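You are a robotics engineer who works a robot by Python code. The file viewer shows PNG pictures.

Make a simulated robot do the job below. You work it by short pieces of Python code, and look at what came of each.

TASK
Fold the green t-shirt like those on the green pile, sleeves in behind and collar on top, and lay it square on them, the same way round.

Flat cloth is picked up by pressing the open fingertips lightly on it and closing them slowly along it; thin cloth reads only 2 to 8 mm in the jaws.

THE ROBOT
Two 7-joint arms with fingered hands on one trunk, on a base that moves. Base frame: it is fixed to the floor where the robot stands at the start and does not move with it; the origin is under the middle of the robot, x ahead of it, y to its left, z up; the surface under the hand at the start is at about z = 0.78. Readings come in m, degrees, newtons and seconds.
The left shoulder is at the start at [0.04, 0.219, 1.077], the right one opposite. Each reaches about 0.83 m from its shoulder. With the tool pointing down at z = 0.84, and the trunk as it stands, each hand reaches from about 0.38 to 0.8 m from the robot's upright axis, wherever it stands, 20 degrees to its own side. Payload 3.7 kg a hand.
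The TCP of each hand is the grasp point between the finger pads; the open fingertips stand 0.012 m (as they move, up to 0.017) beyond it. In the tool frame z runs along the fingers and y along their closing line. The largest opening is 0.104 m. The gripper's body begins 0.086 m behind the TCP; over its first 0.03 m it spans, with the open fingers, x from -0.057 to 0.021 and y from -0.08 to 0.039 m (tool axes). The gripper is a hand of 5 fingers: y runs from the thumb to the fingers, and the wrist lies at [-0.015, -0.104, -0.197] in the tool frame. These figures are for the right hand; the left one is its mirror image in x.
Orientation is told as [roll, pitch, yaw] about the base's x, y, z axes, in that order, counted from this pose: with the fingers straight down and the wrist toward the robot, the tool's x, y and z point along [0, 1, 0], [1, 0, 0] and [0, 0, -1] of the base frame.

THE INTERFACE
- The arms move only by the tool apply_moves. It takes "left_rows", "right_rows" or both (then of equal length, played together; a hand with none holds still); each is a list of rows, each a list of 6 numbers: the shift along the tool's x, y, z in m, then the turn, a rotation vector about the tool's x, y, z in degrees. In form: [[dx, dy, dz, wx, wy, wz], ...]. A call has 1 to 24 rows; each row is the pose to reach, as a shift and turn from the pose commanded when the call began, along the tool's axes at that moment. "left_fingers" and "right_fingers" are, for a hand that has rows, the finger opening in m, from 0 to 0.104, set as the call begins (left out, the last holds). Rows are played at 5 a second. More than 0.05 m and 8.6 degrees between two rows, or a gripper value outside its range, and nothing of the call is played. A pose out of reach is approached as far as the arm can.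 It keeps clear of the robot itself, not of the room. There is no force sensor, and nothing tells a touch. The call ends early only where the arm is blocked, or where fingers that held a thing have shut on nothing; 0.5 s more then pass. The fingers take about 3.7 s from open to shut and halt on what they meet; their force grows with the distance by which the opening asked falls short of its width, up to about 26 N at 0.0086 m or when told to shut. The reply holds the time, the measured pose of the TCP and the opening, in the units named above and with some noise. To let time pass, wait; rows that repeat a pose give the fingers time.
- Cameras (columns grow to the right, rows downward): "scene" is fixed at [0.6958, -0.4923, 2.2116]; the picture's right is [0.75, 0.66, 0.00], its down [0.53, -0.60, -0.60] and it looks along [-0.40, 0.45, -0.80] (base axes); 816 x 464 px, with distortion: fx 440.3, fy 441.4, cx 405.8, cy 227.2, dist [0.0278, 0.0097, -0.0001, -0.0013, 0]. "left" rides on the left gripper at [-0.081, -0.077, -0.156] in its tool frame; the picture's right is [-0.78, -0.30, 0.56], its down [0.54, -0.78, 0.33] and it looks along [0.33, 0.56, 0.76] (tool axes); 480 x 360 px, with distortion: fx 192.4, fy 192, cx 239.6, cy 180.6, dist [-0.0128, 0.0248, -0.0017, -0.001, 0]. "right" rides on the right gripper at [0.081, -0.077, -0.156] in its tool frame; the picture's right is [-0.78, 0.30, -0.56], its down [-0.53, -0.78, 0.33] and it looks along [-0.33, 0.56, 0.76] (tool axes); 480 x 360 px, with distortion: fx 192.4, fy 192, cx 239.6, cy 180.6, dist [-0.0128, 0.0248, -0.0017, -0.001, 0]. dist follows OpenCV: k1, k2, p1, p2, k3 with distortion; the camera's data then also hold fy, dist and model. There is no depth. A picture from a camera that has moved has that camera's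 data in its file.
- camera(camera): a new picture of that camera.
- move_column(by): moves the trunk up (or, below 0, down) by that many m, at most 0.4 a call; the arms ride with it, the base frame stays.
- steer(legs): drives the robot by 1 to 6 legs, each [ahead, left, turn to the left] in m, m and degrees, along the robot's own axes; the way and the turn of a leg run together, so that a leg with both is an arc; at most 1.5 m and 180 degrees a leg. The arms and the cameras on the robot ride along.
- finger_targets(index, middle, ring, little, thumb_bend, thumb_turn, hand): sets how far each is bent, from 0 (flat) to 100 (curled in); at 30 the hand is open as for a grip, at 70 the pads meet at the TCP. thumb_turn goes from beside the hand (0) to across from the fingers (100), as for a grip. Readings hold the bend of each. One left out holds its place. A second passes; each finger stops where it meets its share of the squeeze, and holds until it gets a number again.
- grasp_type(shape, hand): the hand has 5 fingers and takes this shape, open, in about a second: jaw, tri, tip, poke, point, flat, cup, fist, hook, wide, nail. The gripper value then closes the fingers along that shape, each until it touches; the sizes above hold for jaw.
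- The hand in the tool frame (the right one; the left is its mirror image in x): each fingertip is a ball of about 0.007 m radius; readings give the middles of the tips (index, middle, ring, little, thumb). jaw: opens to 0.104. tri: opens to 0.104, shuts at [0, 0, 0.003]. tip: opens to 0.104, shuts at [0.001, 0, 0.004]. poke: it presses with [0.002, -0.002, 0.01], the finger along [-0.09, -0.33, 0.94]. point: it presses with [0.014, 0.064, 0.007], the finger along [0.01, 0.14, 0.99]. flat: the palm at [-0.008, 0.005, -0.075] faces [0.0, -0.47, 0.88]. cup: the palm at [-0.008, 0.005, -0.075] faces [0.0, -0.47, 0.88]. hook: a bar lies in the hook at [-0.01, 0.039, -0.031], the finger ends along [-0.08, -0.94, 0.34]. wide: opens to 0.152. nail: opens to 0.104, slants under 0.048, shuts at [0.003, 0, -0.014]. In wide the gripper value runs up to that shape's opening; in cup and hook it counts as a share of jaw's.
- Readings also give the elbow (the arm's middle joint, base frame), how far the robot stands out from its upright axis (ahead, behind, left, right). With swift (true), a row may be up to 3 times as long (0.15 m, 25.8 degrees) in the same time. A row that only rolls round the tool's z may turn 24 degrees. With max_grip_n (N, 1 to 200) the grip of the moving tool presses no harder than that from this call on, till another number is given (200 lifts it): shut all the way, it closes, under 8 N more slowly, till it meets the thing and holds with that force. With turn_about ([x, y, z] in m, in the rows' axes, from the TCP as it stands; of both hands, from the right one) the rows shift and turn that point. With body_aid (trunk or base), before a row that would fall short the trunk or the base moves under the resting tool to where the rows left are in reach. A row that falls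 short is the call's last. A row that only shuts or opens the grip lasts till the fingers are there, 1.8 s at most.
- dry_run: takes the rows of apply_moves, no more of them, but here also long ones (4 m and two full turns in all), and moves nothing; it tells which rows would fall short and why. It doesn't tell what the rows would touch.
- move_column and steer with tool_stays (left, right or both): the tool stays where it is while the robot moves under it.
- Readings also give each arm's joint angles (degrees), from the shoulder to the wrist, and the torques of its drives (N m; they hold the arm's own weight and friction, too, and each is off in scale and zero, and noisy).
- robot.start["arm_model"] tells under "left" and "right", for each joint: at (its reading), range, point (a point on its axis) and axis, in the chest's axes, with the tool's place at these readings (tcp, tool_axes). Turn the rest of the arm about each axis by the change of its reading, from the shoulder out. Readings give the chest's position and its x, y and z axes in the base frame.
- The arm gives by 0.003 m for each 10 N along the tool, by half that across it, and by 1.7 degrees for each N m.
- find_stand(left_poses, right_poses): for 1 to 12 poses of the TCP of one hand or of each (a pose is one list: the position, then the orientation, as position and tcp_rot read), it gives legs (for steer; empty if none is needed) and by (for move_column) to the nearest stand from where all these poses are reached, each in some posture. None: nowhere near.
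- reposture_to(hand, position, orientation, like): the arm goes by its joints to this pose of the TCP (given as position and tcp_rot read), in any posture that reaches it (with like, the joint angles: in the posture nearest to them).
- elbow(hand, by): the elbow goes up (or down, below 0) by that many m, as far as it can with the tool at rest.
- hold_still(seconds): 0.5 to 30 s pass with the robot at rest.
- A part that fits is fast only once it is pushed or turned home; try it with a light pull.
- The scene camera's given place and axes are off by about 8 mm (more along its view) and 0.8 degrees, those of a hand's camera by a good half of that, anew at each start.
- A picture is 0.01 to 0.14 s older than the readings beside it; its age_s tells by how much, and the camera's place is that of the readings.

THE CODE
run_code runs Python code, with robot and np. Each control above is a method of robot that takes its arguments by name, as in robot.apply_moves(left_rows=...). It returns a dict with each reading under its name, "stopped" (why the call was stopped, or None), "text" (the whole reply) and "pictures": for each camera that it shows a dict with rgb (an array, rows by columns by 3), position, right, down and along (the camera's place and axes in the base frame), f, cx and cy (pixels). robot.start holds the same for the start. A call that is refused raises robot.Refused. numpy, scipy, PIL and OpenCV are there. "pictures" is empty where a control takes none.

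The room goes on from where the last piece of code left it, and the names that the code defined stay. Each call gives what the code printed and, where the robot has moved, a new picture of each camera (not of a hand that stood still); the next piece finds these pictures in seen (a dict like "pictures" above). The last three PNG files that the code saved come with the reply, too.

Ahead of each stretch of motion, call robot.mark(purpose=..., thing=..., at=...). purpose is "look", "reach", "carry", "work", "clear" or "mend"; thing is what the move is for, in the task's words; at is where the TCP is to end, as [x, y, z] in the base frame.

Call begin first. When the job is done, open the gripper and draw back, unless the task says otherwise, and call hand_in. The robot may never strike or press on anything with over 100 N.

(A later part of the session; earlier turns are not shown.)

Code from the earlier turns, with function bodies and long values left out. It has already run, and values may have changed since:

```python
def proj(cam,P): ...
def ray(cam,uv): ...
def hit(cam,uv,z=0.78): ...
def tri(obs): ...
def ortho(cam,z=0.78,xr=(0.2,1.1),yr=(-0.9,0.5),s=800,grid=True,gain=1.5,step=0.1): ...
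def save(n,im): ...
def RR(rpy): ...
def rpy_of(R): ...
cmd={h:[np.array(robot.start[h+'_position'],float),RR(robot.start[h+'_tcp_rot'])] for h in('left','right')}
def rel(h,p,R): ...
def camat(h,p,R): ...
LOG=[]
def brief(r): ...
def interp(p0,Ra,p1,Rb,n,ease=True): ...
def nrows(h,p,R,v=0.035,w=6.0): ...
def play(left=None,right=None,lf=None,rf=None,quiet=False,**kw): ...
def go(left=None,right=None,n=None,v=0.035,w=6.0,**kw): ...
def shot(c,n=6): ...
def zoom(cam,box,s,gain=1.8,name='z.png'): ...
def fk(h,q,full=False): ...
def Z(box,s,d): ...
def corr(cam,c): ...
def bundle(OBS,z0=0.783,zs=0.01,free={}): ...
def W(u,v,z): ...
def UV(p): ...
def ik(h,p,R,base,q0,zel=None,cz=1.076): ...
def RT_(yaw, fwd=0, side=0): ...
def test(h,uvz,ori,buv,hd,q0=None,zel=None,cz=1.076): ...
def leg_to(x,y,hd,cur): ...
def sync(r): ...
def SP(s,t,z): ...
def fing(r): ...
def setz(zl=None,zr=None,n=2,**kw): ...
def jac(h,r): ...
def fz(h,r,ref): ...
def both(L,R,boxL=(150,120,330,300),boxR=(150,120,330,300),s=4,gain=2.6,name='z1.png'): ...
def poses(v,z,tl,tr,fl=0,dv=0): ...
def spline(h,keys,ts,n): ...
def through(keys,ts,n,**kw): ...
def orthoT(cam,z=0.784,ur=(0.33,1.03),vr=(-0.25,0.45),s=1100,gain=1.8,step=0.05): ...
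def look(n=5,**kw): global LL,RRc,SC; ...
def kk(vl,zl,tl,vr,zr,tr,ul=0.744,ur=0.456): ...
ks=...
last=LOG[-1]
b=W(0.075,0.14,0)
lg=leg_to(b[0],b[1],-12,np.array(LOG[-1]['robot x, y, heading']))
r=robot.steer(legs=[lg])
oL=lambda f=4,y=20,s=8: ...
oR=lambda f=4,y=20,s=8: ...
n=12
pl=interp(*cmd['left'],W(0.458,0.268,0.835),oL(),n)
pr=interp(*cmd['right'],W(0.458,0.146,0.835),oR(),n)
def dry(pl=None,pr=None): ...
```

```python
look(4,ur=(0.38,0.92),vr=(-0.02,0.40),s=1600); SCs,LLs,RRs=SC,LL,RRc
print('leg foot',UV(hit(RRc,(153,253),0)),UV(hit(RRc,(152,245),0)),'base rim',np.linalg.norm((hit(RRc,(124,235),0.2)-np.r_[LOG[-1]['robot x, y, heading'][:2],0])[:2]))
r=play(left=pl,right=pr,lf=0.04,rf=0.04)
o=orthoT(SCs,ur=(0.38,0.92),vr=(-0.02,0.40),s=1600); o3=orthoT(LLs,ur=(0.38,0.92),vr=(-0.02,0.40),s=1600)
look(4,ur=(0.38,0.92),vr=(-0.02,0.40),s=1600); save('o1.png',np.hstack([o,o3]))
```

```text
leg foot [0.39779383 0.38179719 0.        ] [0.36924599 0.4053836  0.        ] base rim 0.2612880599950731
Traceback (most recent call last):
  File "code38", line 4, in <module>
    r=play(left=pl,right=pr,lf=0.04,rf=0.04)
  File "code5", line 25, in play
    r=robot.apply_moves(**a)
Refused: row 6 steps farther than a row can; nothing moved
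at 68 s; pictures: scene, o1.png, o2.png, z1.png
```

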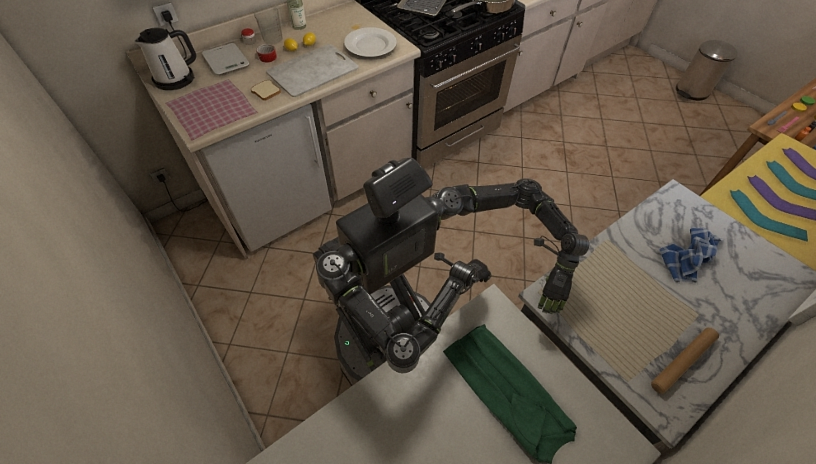

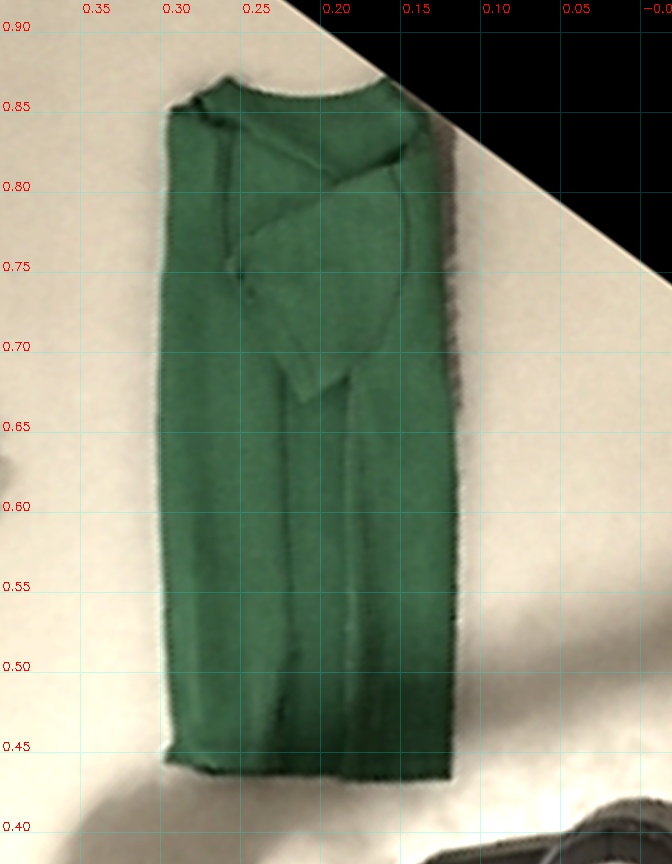

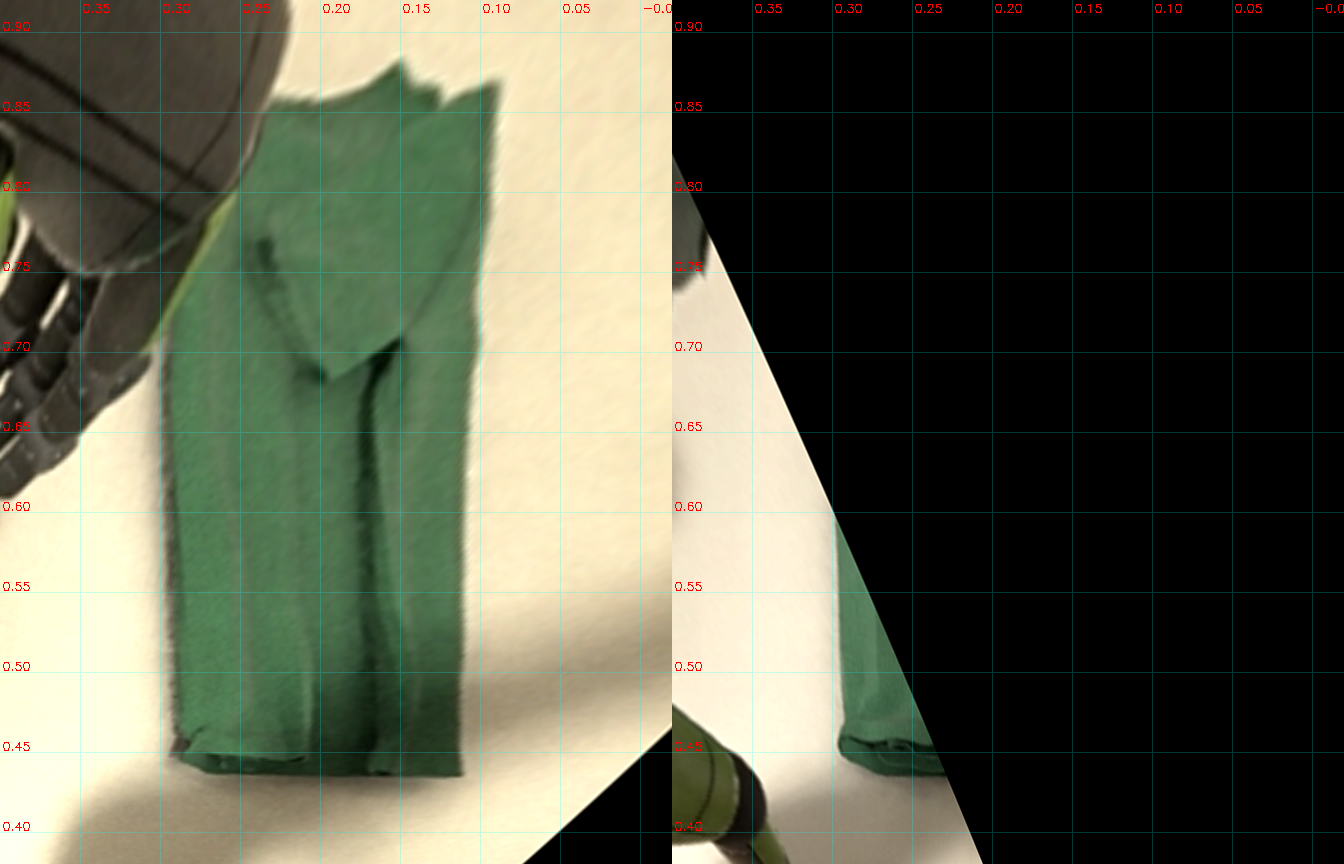

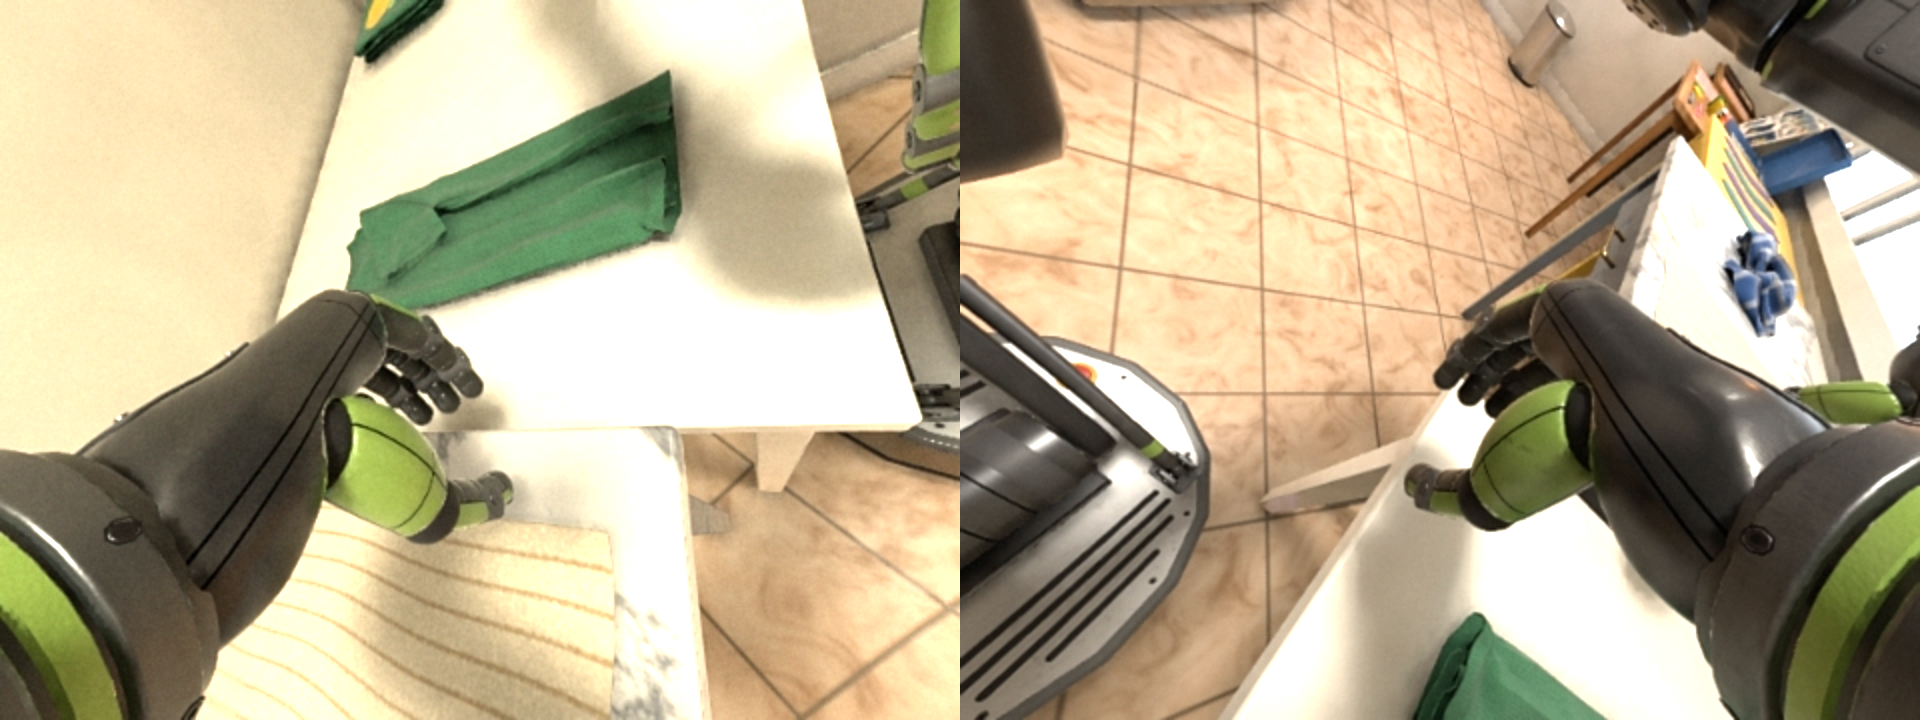

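```python
n=15
pl=interp(*cmd['left'],W(0.459,0.266,0.835),oL(),n); pr=interp(*cmd['right'],W(0.457,0.146,0.835),oR(),n)
r=play(left=pl,right=pr,lf=0.04,rf=0.04)
look(4,ur=(0.38,0.62),vr=(0.06,0.36),s=2500)
def tipsUV(r):
    for h in('left','right'):
        R=RR(r[h+'_tcp_rot']);T=np.array(r[h+'_position'])+np.array(r[h+'_fingertips'])@R.T
        print(h,[UV(t).round(4).tolist() for t in T[[0,1,2,4]]])
tipsUV(r)
```

```text
t=72.3 stopped=None
 left: p=[0.5049, 0.1642, 0.834] rot=[-6.3, -6.5, -31.3] w=0.0407 elbow=[0.3831, 0.544, 0.9491] q=[45.5, 55.5, -56.5, 140.8, 38.0, -74.9, 57.9]
 right: p=[0.4779, 0.046, 0.8348] rot=[6.2, -6.5, 7.5] w=0.04 elbow=[0.3319, -0.2968, 0.9839] q=[70.5, 30.4, -85.1, 133.1, 32.0, -84.9, 82.3]
 base=[0.1067, 0.1209, -11.5] chest=[0.1065, 0.1212, 1.0761] out=[0.45, 0.39, 0.54, 0.43]
left [[0.4829, 0.2503, 0.8336], [0.4889, 0.2662, 0.8317], [0.4944, 0.2829, 0.8337], [0.4334, 0.274, 0.8276]]
right [[0.4826, 0.1592, 0.8344], [0.4868, 0.1441, 0.8333], [0.4936, 0.1276, 0.8349], [0.4326, 0.1359, 0.8284]]
at 72 s; pictures: scene, right, left, o1.png, o2.png, z1.png
```

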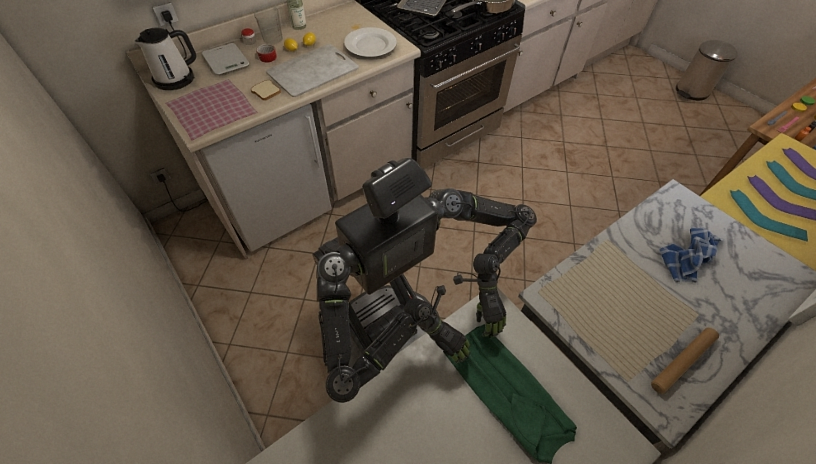

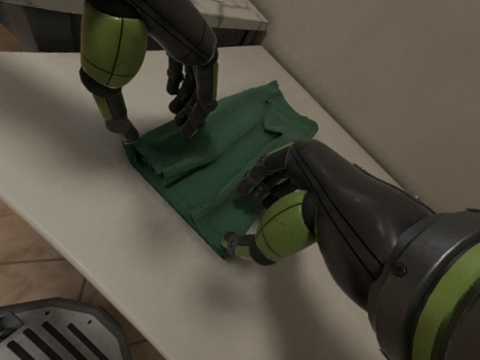

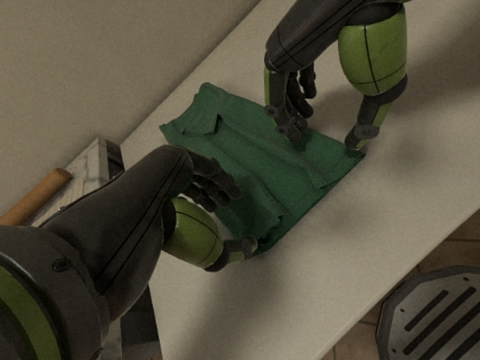

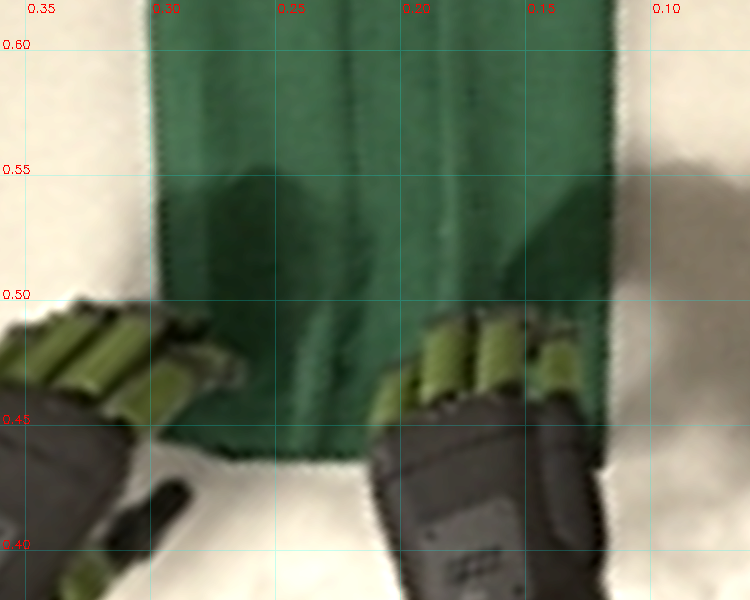

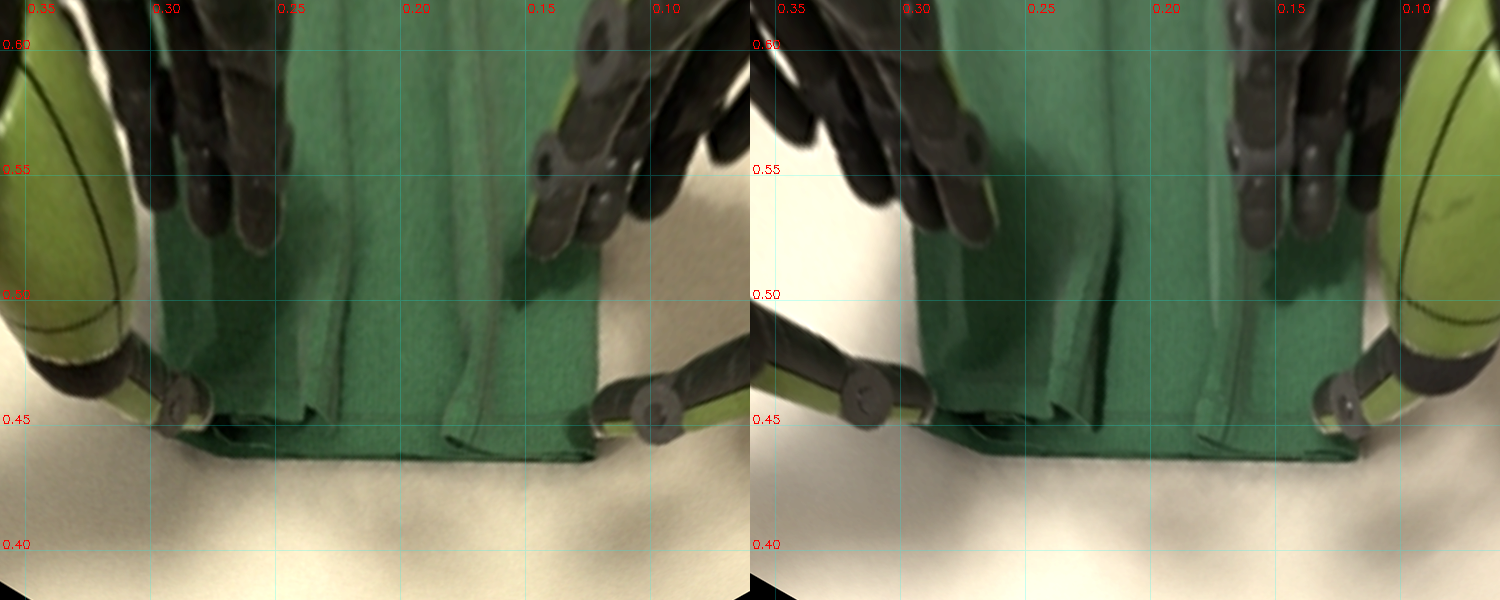

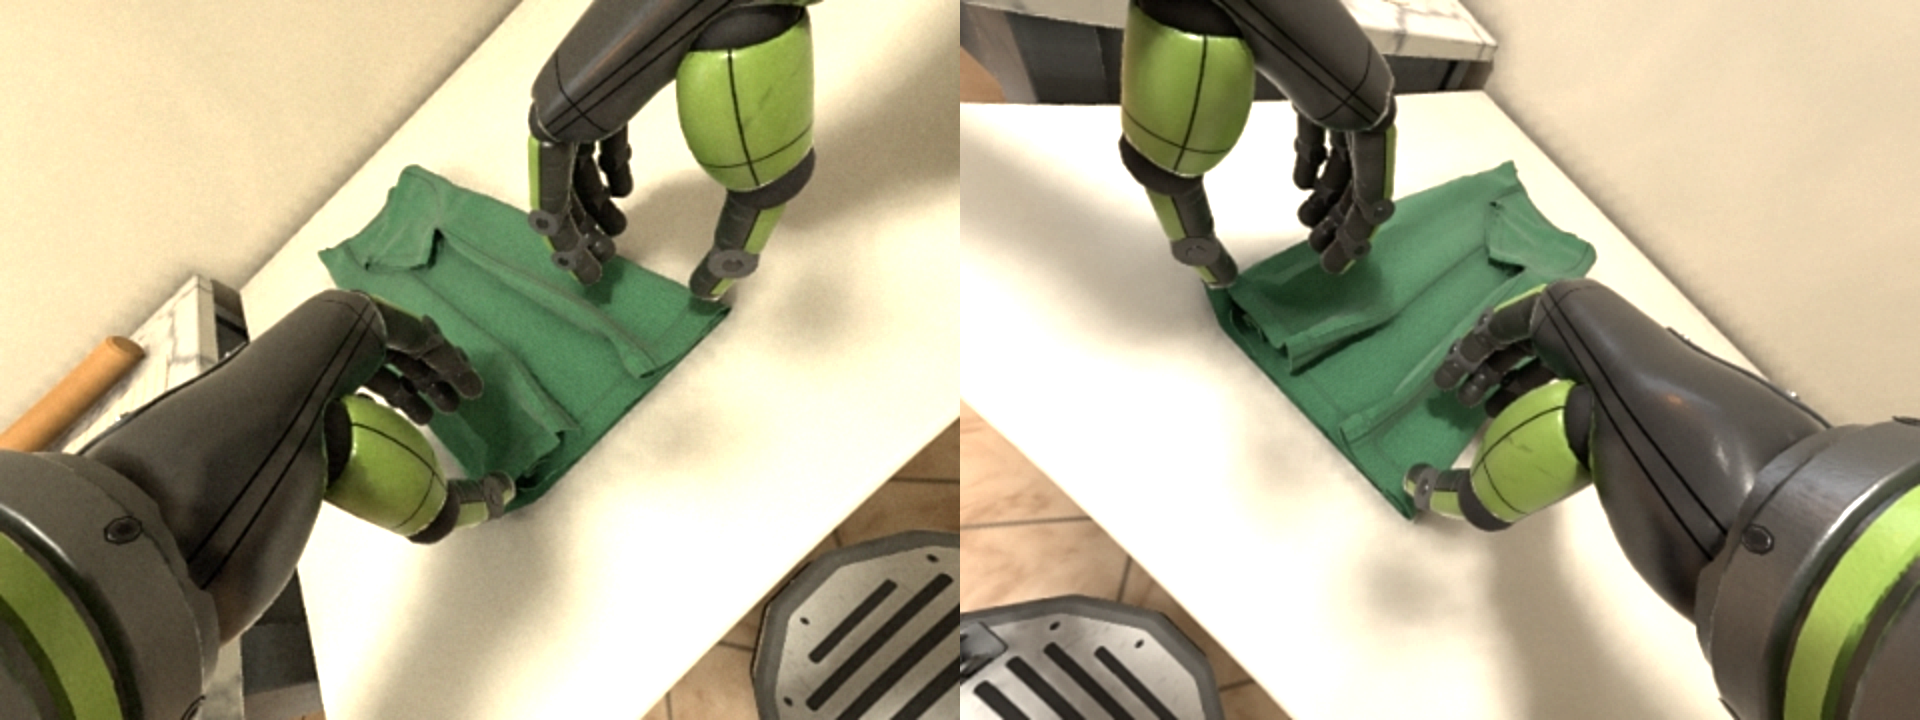

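```python
robot.mark(purpose='reach',thing='the green t-shirt: both hem corners',at=W(0.462,0.264,0.79).round(3).tolist())
r=go(left=(W(0.462,0.263,0.7905),oL(2)),right=(W(0.460,0.148,0.7905),oR(2)),n=5,quiet=True); tipsUV(r); fing(r)
robot.mark(purpose='work',thing='the green t-shirt: pinch the hem corners',at=W(0.462,0.264,0.79).round(3).tolist())
r=setz(0.7905,0.7905,7,lf=0.0,rf=0.0); tipsUV(r); fing(r)
look(4,ur=(0.38,0.92),vr=(-0.02,0.40),s=1600); both(LL,RRc,(160,60,400,300),(80,60,320,300))
```

```text
! right off by [-0.0007 -0.0008  0.0051]
left [[0.4854, 0.2474, 0.7927], [0.4913, 0.2632, 0.7907], [0.497, 0.28, 0.7925], [0.4358, 0.2712, 0.7883]]
right [[0.4841, 0.1619, 0.7944], [0.4883, 0.1469, 0.7931], [0.4952, 0.1304, 0.7945], [0.434, 0.1385, 0.79]]
  left z 0.7939 cmd 0.7905 w 0.0413 tipz [0.7927 0.7907 0.7925 0.8027 0.7883] tool z [ 0.0042  0.0042  0.0003 -0.0115  0.0033] y [ 0.0267  0.0269  0.0268  0.0297 -0.0282] 
     tq [5.36, 2.89, 0.84, 2.17, 0.34, 0.17, -0.14] bend [55.0, 55.0, 55.0, 55.0, 54.0, 100.0]
  right z 0.7956 cmd 0.7905 w 0.041 tipz [0.7944 0.7931 0.7945 0.8042 0.79  ] tool z [ 0.0042  0.0035  0.0001 -0.0114  0.0034] y [ 0.028   0.0268  0.0279  0.0293 -0.0272] 
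     tq [8.0, 2.28, 2.37, 1.43, -0.14, 0.11, -0.26] bend [54.0, 55.0, 55.0, 55.0, 54.0, 100.0]
  ! right off by [ 0.0011 -0.0007  0.0047]
left [[0.4648, 0.2529, 0.7896], [0.4799, 0.2672, 0.7908], [0.476, 0.2853, 0.7898], [0.4564, 0.2636, 0.7892]]
right [[0.4605, 0.1553, 0.7923], [0.4662, 0.137, 0.7908], [0.4697, 0.1222, 0.7916], [0.4464, 0.1447, 0.7912]]
  left z 0.7931 cmd 0.7905 w 0.001 tipz [0.7896 0.7908 0.7898 0.8004 0.7892] tool z [ 0.0048  0.0022  0.0004 -0.012   0.0033] y [ 0.0045  0.014   0.0043  0.0057 -0.007 ] 
     tq [5.59, 4.1, 1.59, 2.11, 0.1, -0.2, -0.17] bend [67.0, 66.0, 71.0, 71.0, 71.0, 100.0]
  right z 0.7952 cmd 0.7905 w 0.0 tipz [0.7923 0.7908 0.7916 0.8025 0.7912] tool z [ 0.0039  0.0031  0.0004 -0.0123  0.0029] y [ 0.0017  0.0008 -0.0008  0.0008 -0.0152] 
     tq [7.96, 1.8, 2.09, 1.92, 0.48, -0.01, -0.24] bend [70.0, 72.0, 72.0, 72.0, 63.0, 100.0]
at 78 s; pictures: scene, right, left, o1.png, o2.png, z1.png
```

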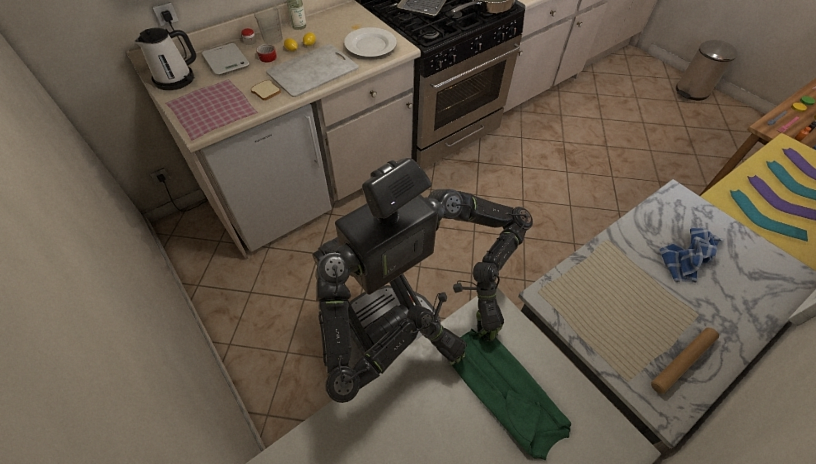

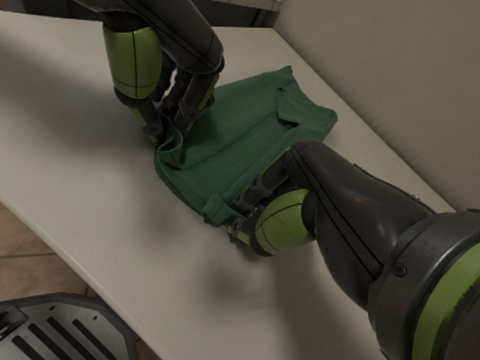

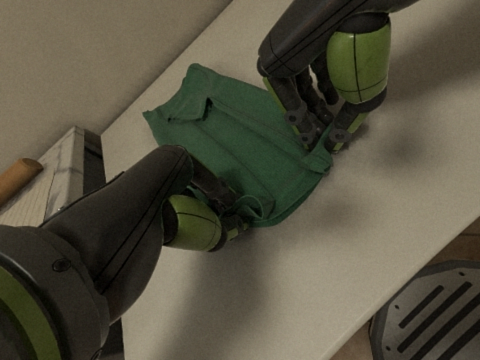

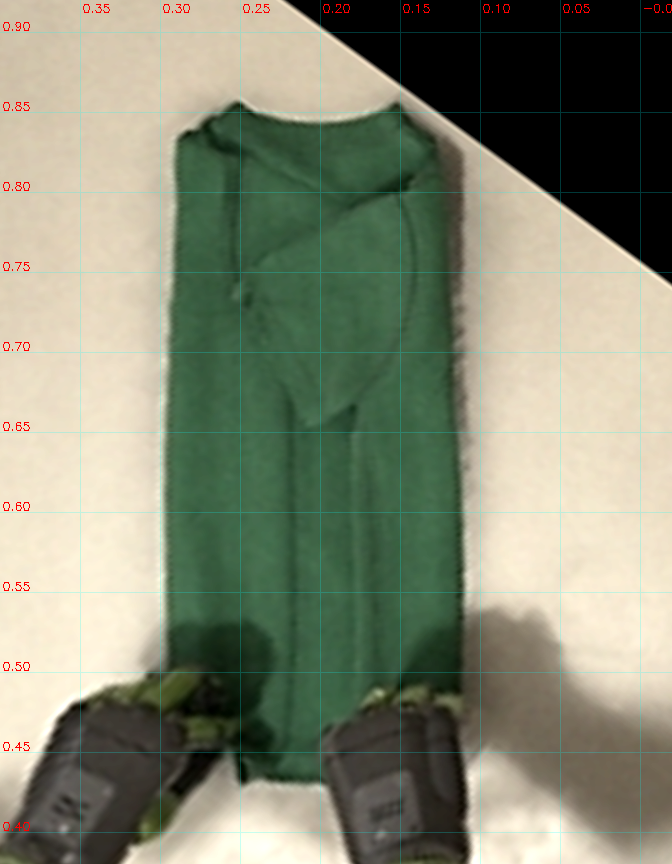

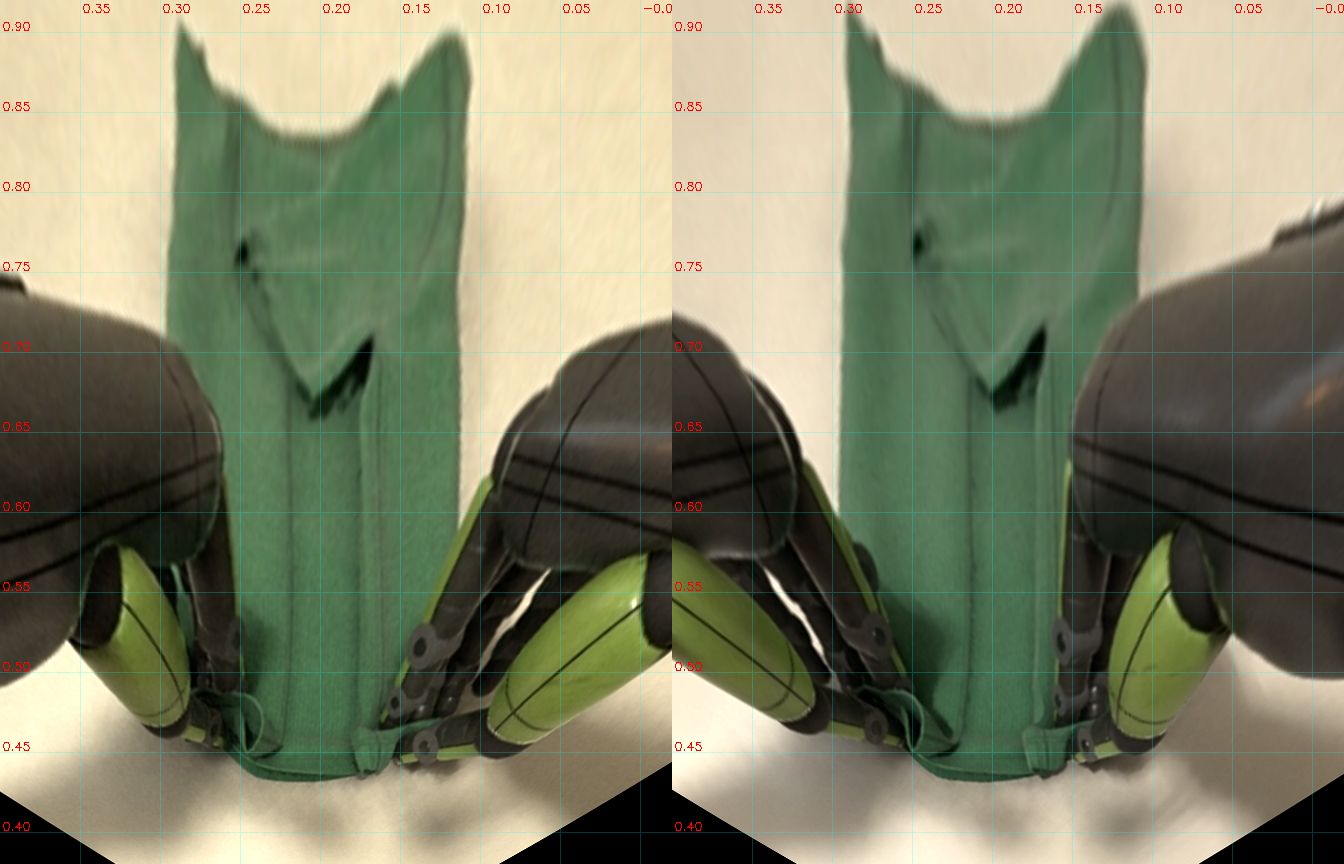

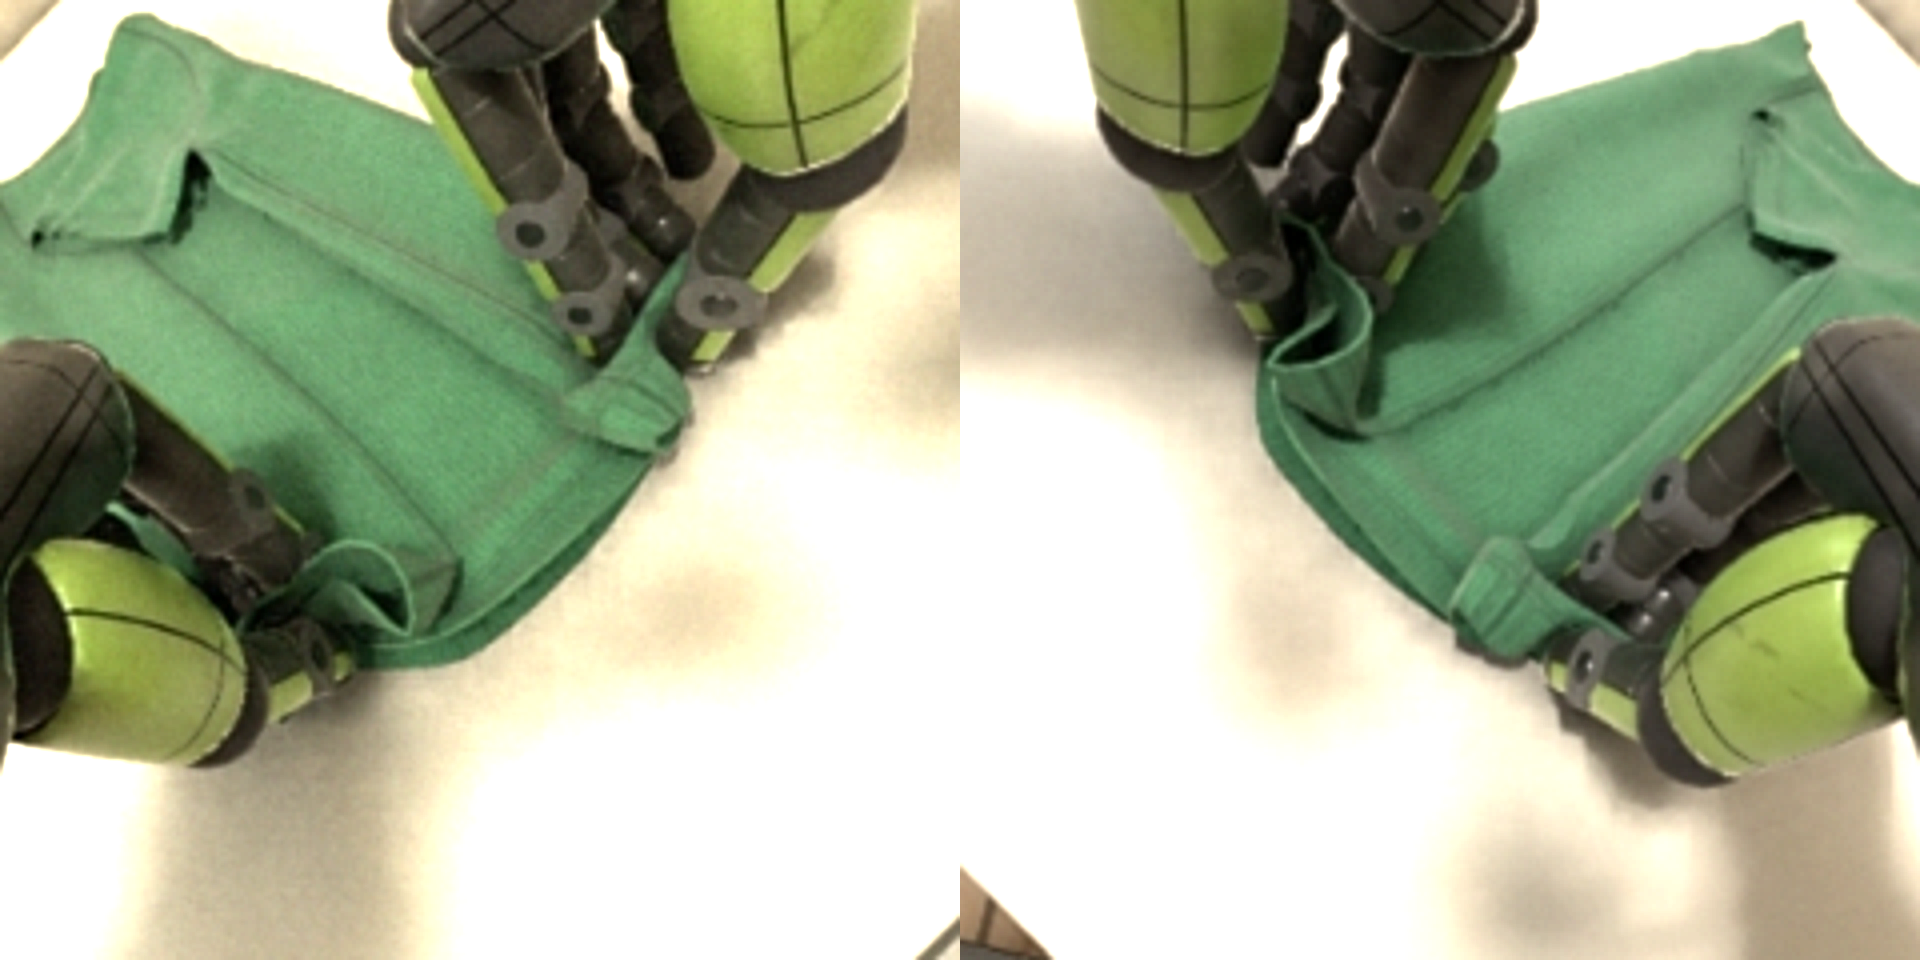

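```python
robot.mark(purpose='work',thing='the green t-shirt: fold the hem up to the shoulders',at=W(0.785,0.265,0.825).round(3).tolist())
def k2(u,z,f=2,y=20,s=8,vc=0.205,hw=0.06,du=0): return ((W(u+du,vc+hw,z),oL(f,y,s)),(W(u,vc-hw,z),oR(f,y,s)))
keys=[k2(0.48,0.825,2,hw=0.058),k2(0.535,0.885,2,18,10),k2(0.595,0.94,0,15,13)]
pl=spline('left',[k[0] for k in keys],[1,3,5],11);pr=spline('right',[k[1] for k in keys],[1,3,5],11)
if dry(pl,pr):
    r=play(left=pl,right=pr)
    look(4,ur=(0.38,0.92),vr=(-0.02,0.40),s=1600)
```

```text
every row is in reach
t=80.8 stopped=None
 left: p=[0.6379, 0.1344, 0.9387] rot=[-12.6, -3.1, -26.7] w=0.0 elbow=[0.4561, 0.4781, 0.9901] q=[66.6, 42.3, -49.9, 110.0, 61.2, -80.2, 45.1]
 right: p=[0.6128, 0.0163, 0.9386] rot=[12.7, -3.4, 2.8] w=0.0 elbow=[0.3531, -0.291, 1.0449] q=[82.6, 28.2, -72.0, 104.8, 57.5, -75.2, 64.3]
 base=[0.1067, 0.1209, -11.5] chest=[0.1076, 0.1207, 1.0753] out=[0.58, 0.39, 0.5, 0.42]
at 81 s; pictures: scene, right, left, o1.png, o2.png, z1.png
```

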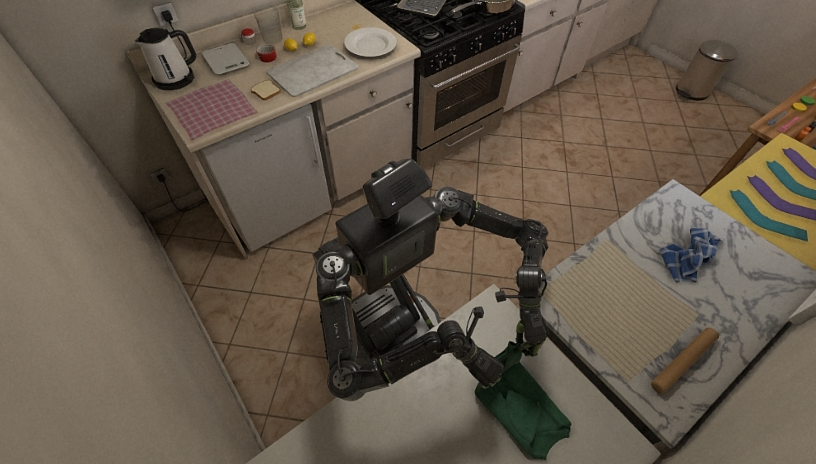

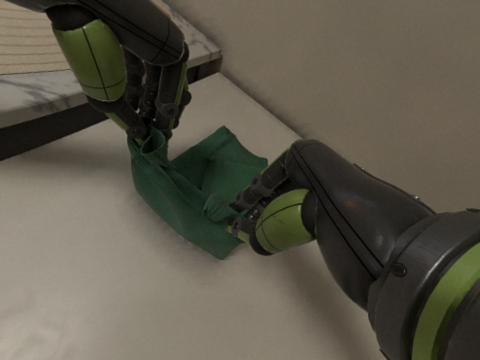

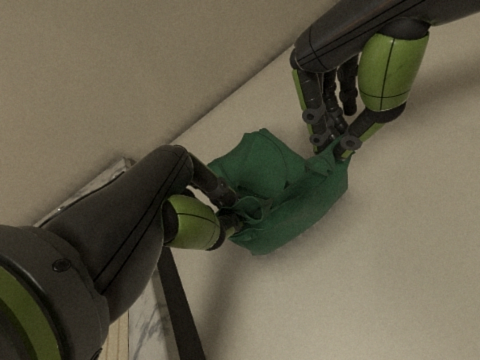

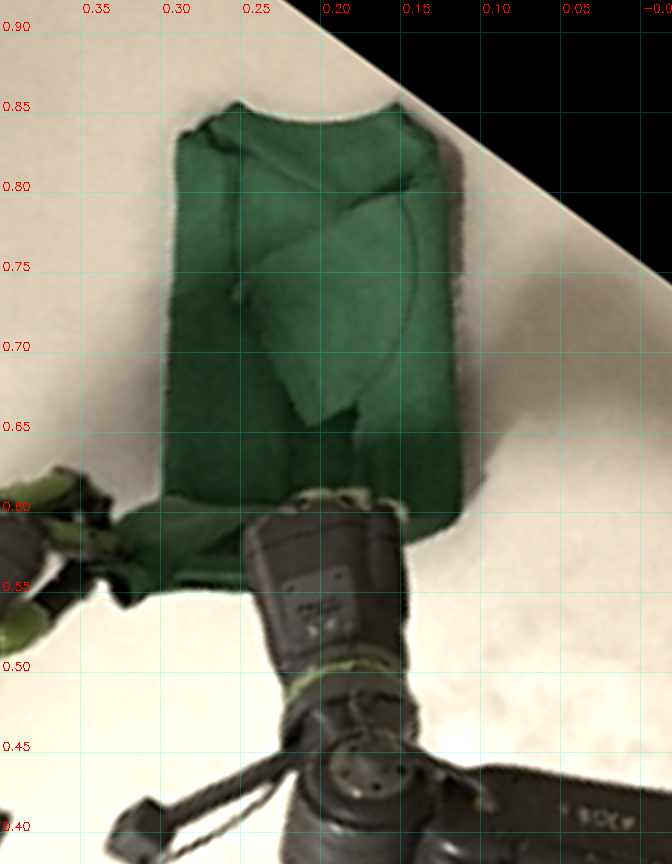

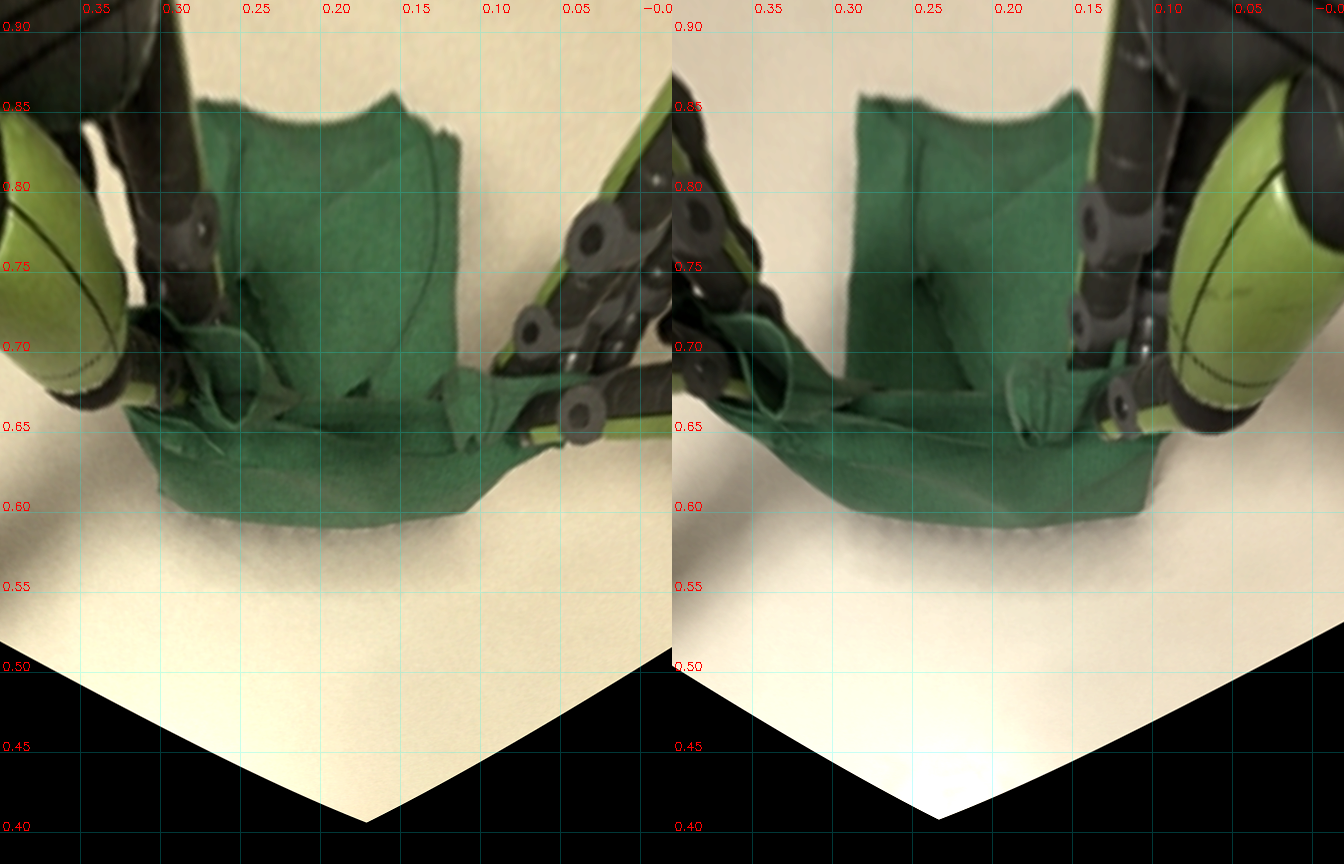

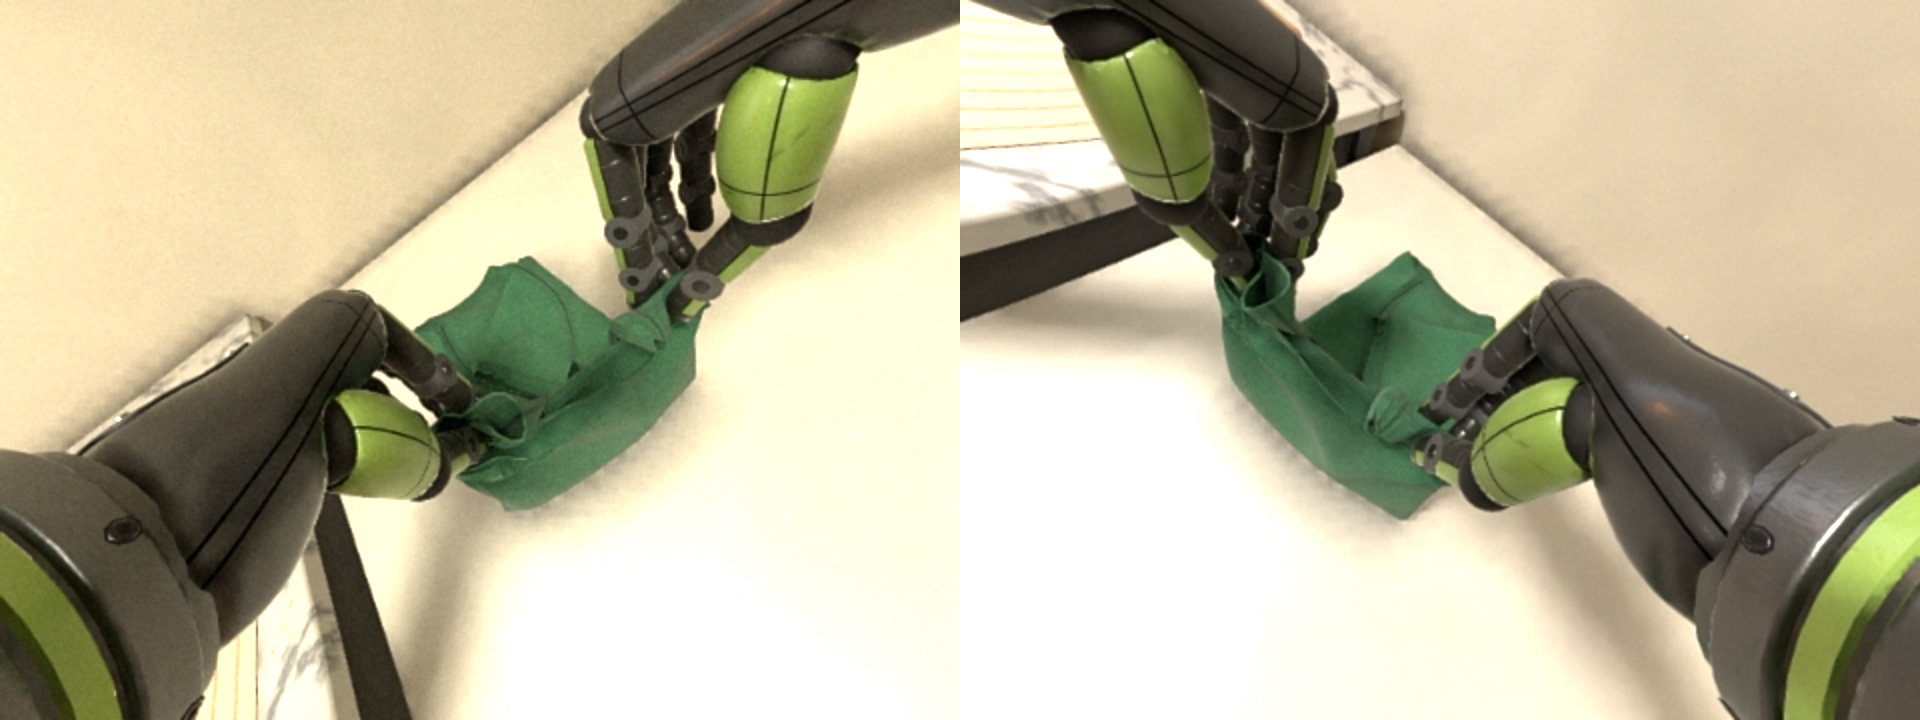

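```python
r=robot.steer(legs=[[0.07,0.0,0.0]]); LOG.append(r); brief(r); sync(r)
for h in cmd: print(h,UV(cmd[h][0]).round(3))
keys=[k2(0.705,0.905,0,15,13,vc=0.204),k2(0.745,0.865,-3,13,15,vc=0.204),k2(0.772,0.832,-6,12,16,vc=0.204)]
pl=spline('left',[k[0] for k in keys],[1,2,3],10);pr=spline('right',[k[1] for k in keys],[1,2,3],10)
if dry(pl,pr):
    r=play(left=pl,right=pr)
    look(4,ur=(0.55,0.92),vr=(0.04,0.38),s=2000)
```

```text
t=82.6 stopped=None
 left: p=[0.707, 0.1203, 0.9386] rot=[-12.6, -3.1, -26.7] w=0.0 elbow=[0.525, 0.4637, 0.991] q=[66.6, 42.3, -49.9, 110.1, 61.2, -80.2, 45.1]
 right: p=[0.6813, 0.0024, 0.9391] rot=[12.7, -3.3, 2.8] w=0.0 elbow=[0.423, -0.3049, 1.045] q=[82.7, 28.1, -72.0, 104.9, 57.7, -75.4, 64.4]
 base=[0.173, 0.1102, -11.6] chest=[0.1769, 0.1064, 1.0752] out=[0.58, 0.39, 0.5, 0.42]
left [0.667 0.265 0.939]
right [0.666 0.144 0.939]
every row is in reach
t=85.2 stopped=None
 left: p=[0.8096, 0.0973, 0.8323] rot=[-17.0, 2.2, -25.4] w=0.0 elbow=[0.541, 0.4, 0.958] q=[63.1, 29.6, -53.0, 75.9, 61.6, -66.3, 27.2]
 right: p=[0.7849, -0.0196, 0.832] rot=[16.9, 2.5, 1.2] w=0.0 elbow=[0.4441, -0.2551, 0.9981] q=[74.3, 18.0, -72.9, 70.5, 61.7, -59.3, 44.5]
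 base=[0.1729, 0.1102, -11.6] chest=[0.1773, 0.1063, 1.0752] out=[0.68, 0.39, 0.44, 0.38]
at 85 s; pictures: scene, right, left, o1.png, o2.png, z1.png
```

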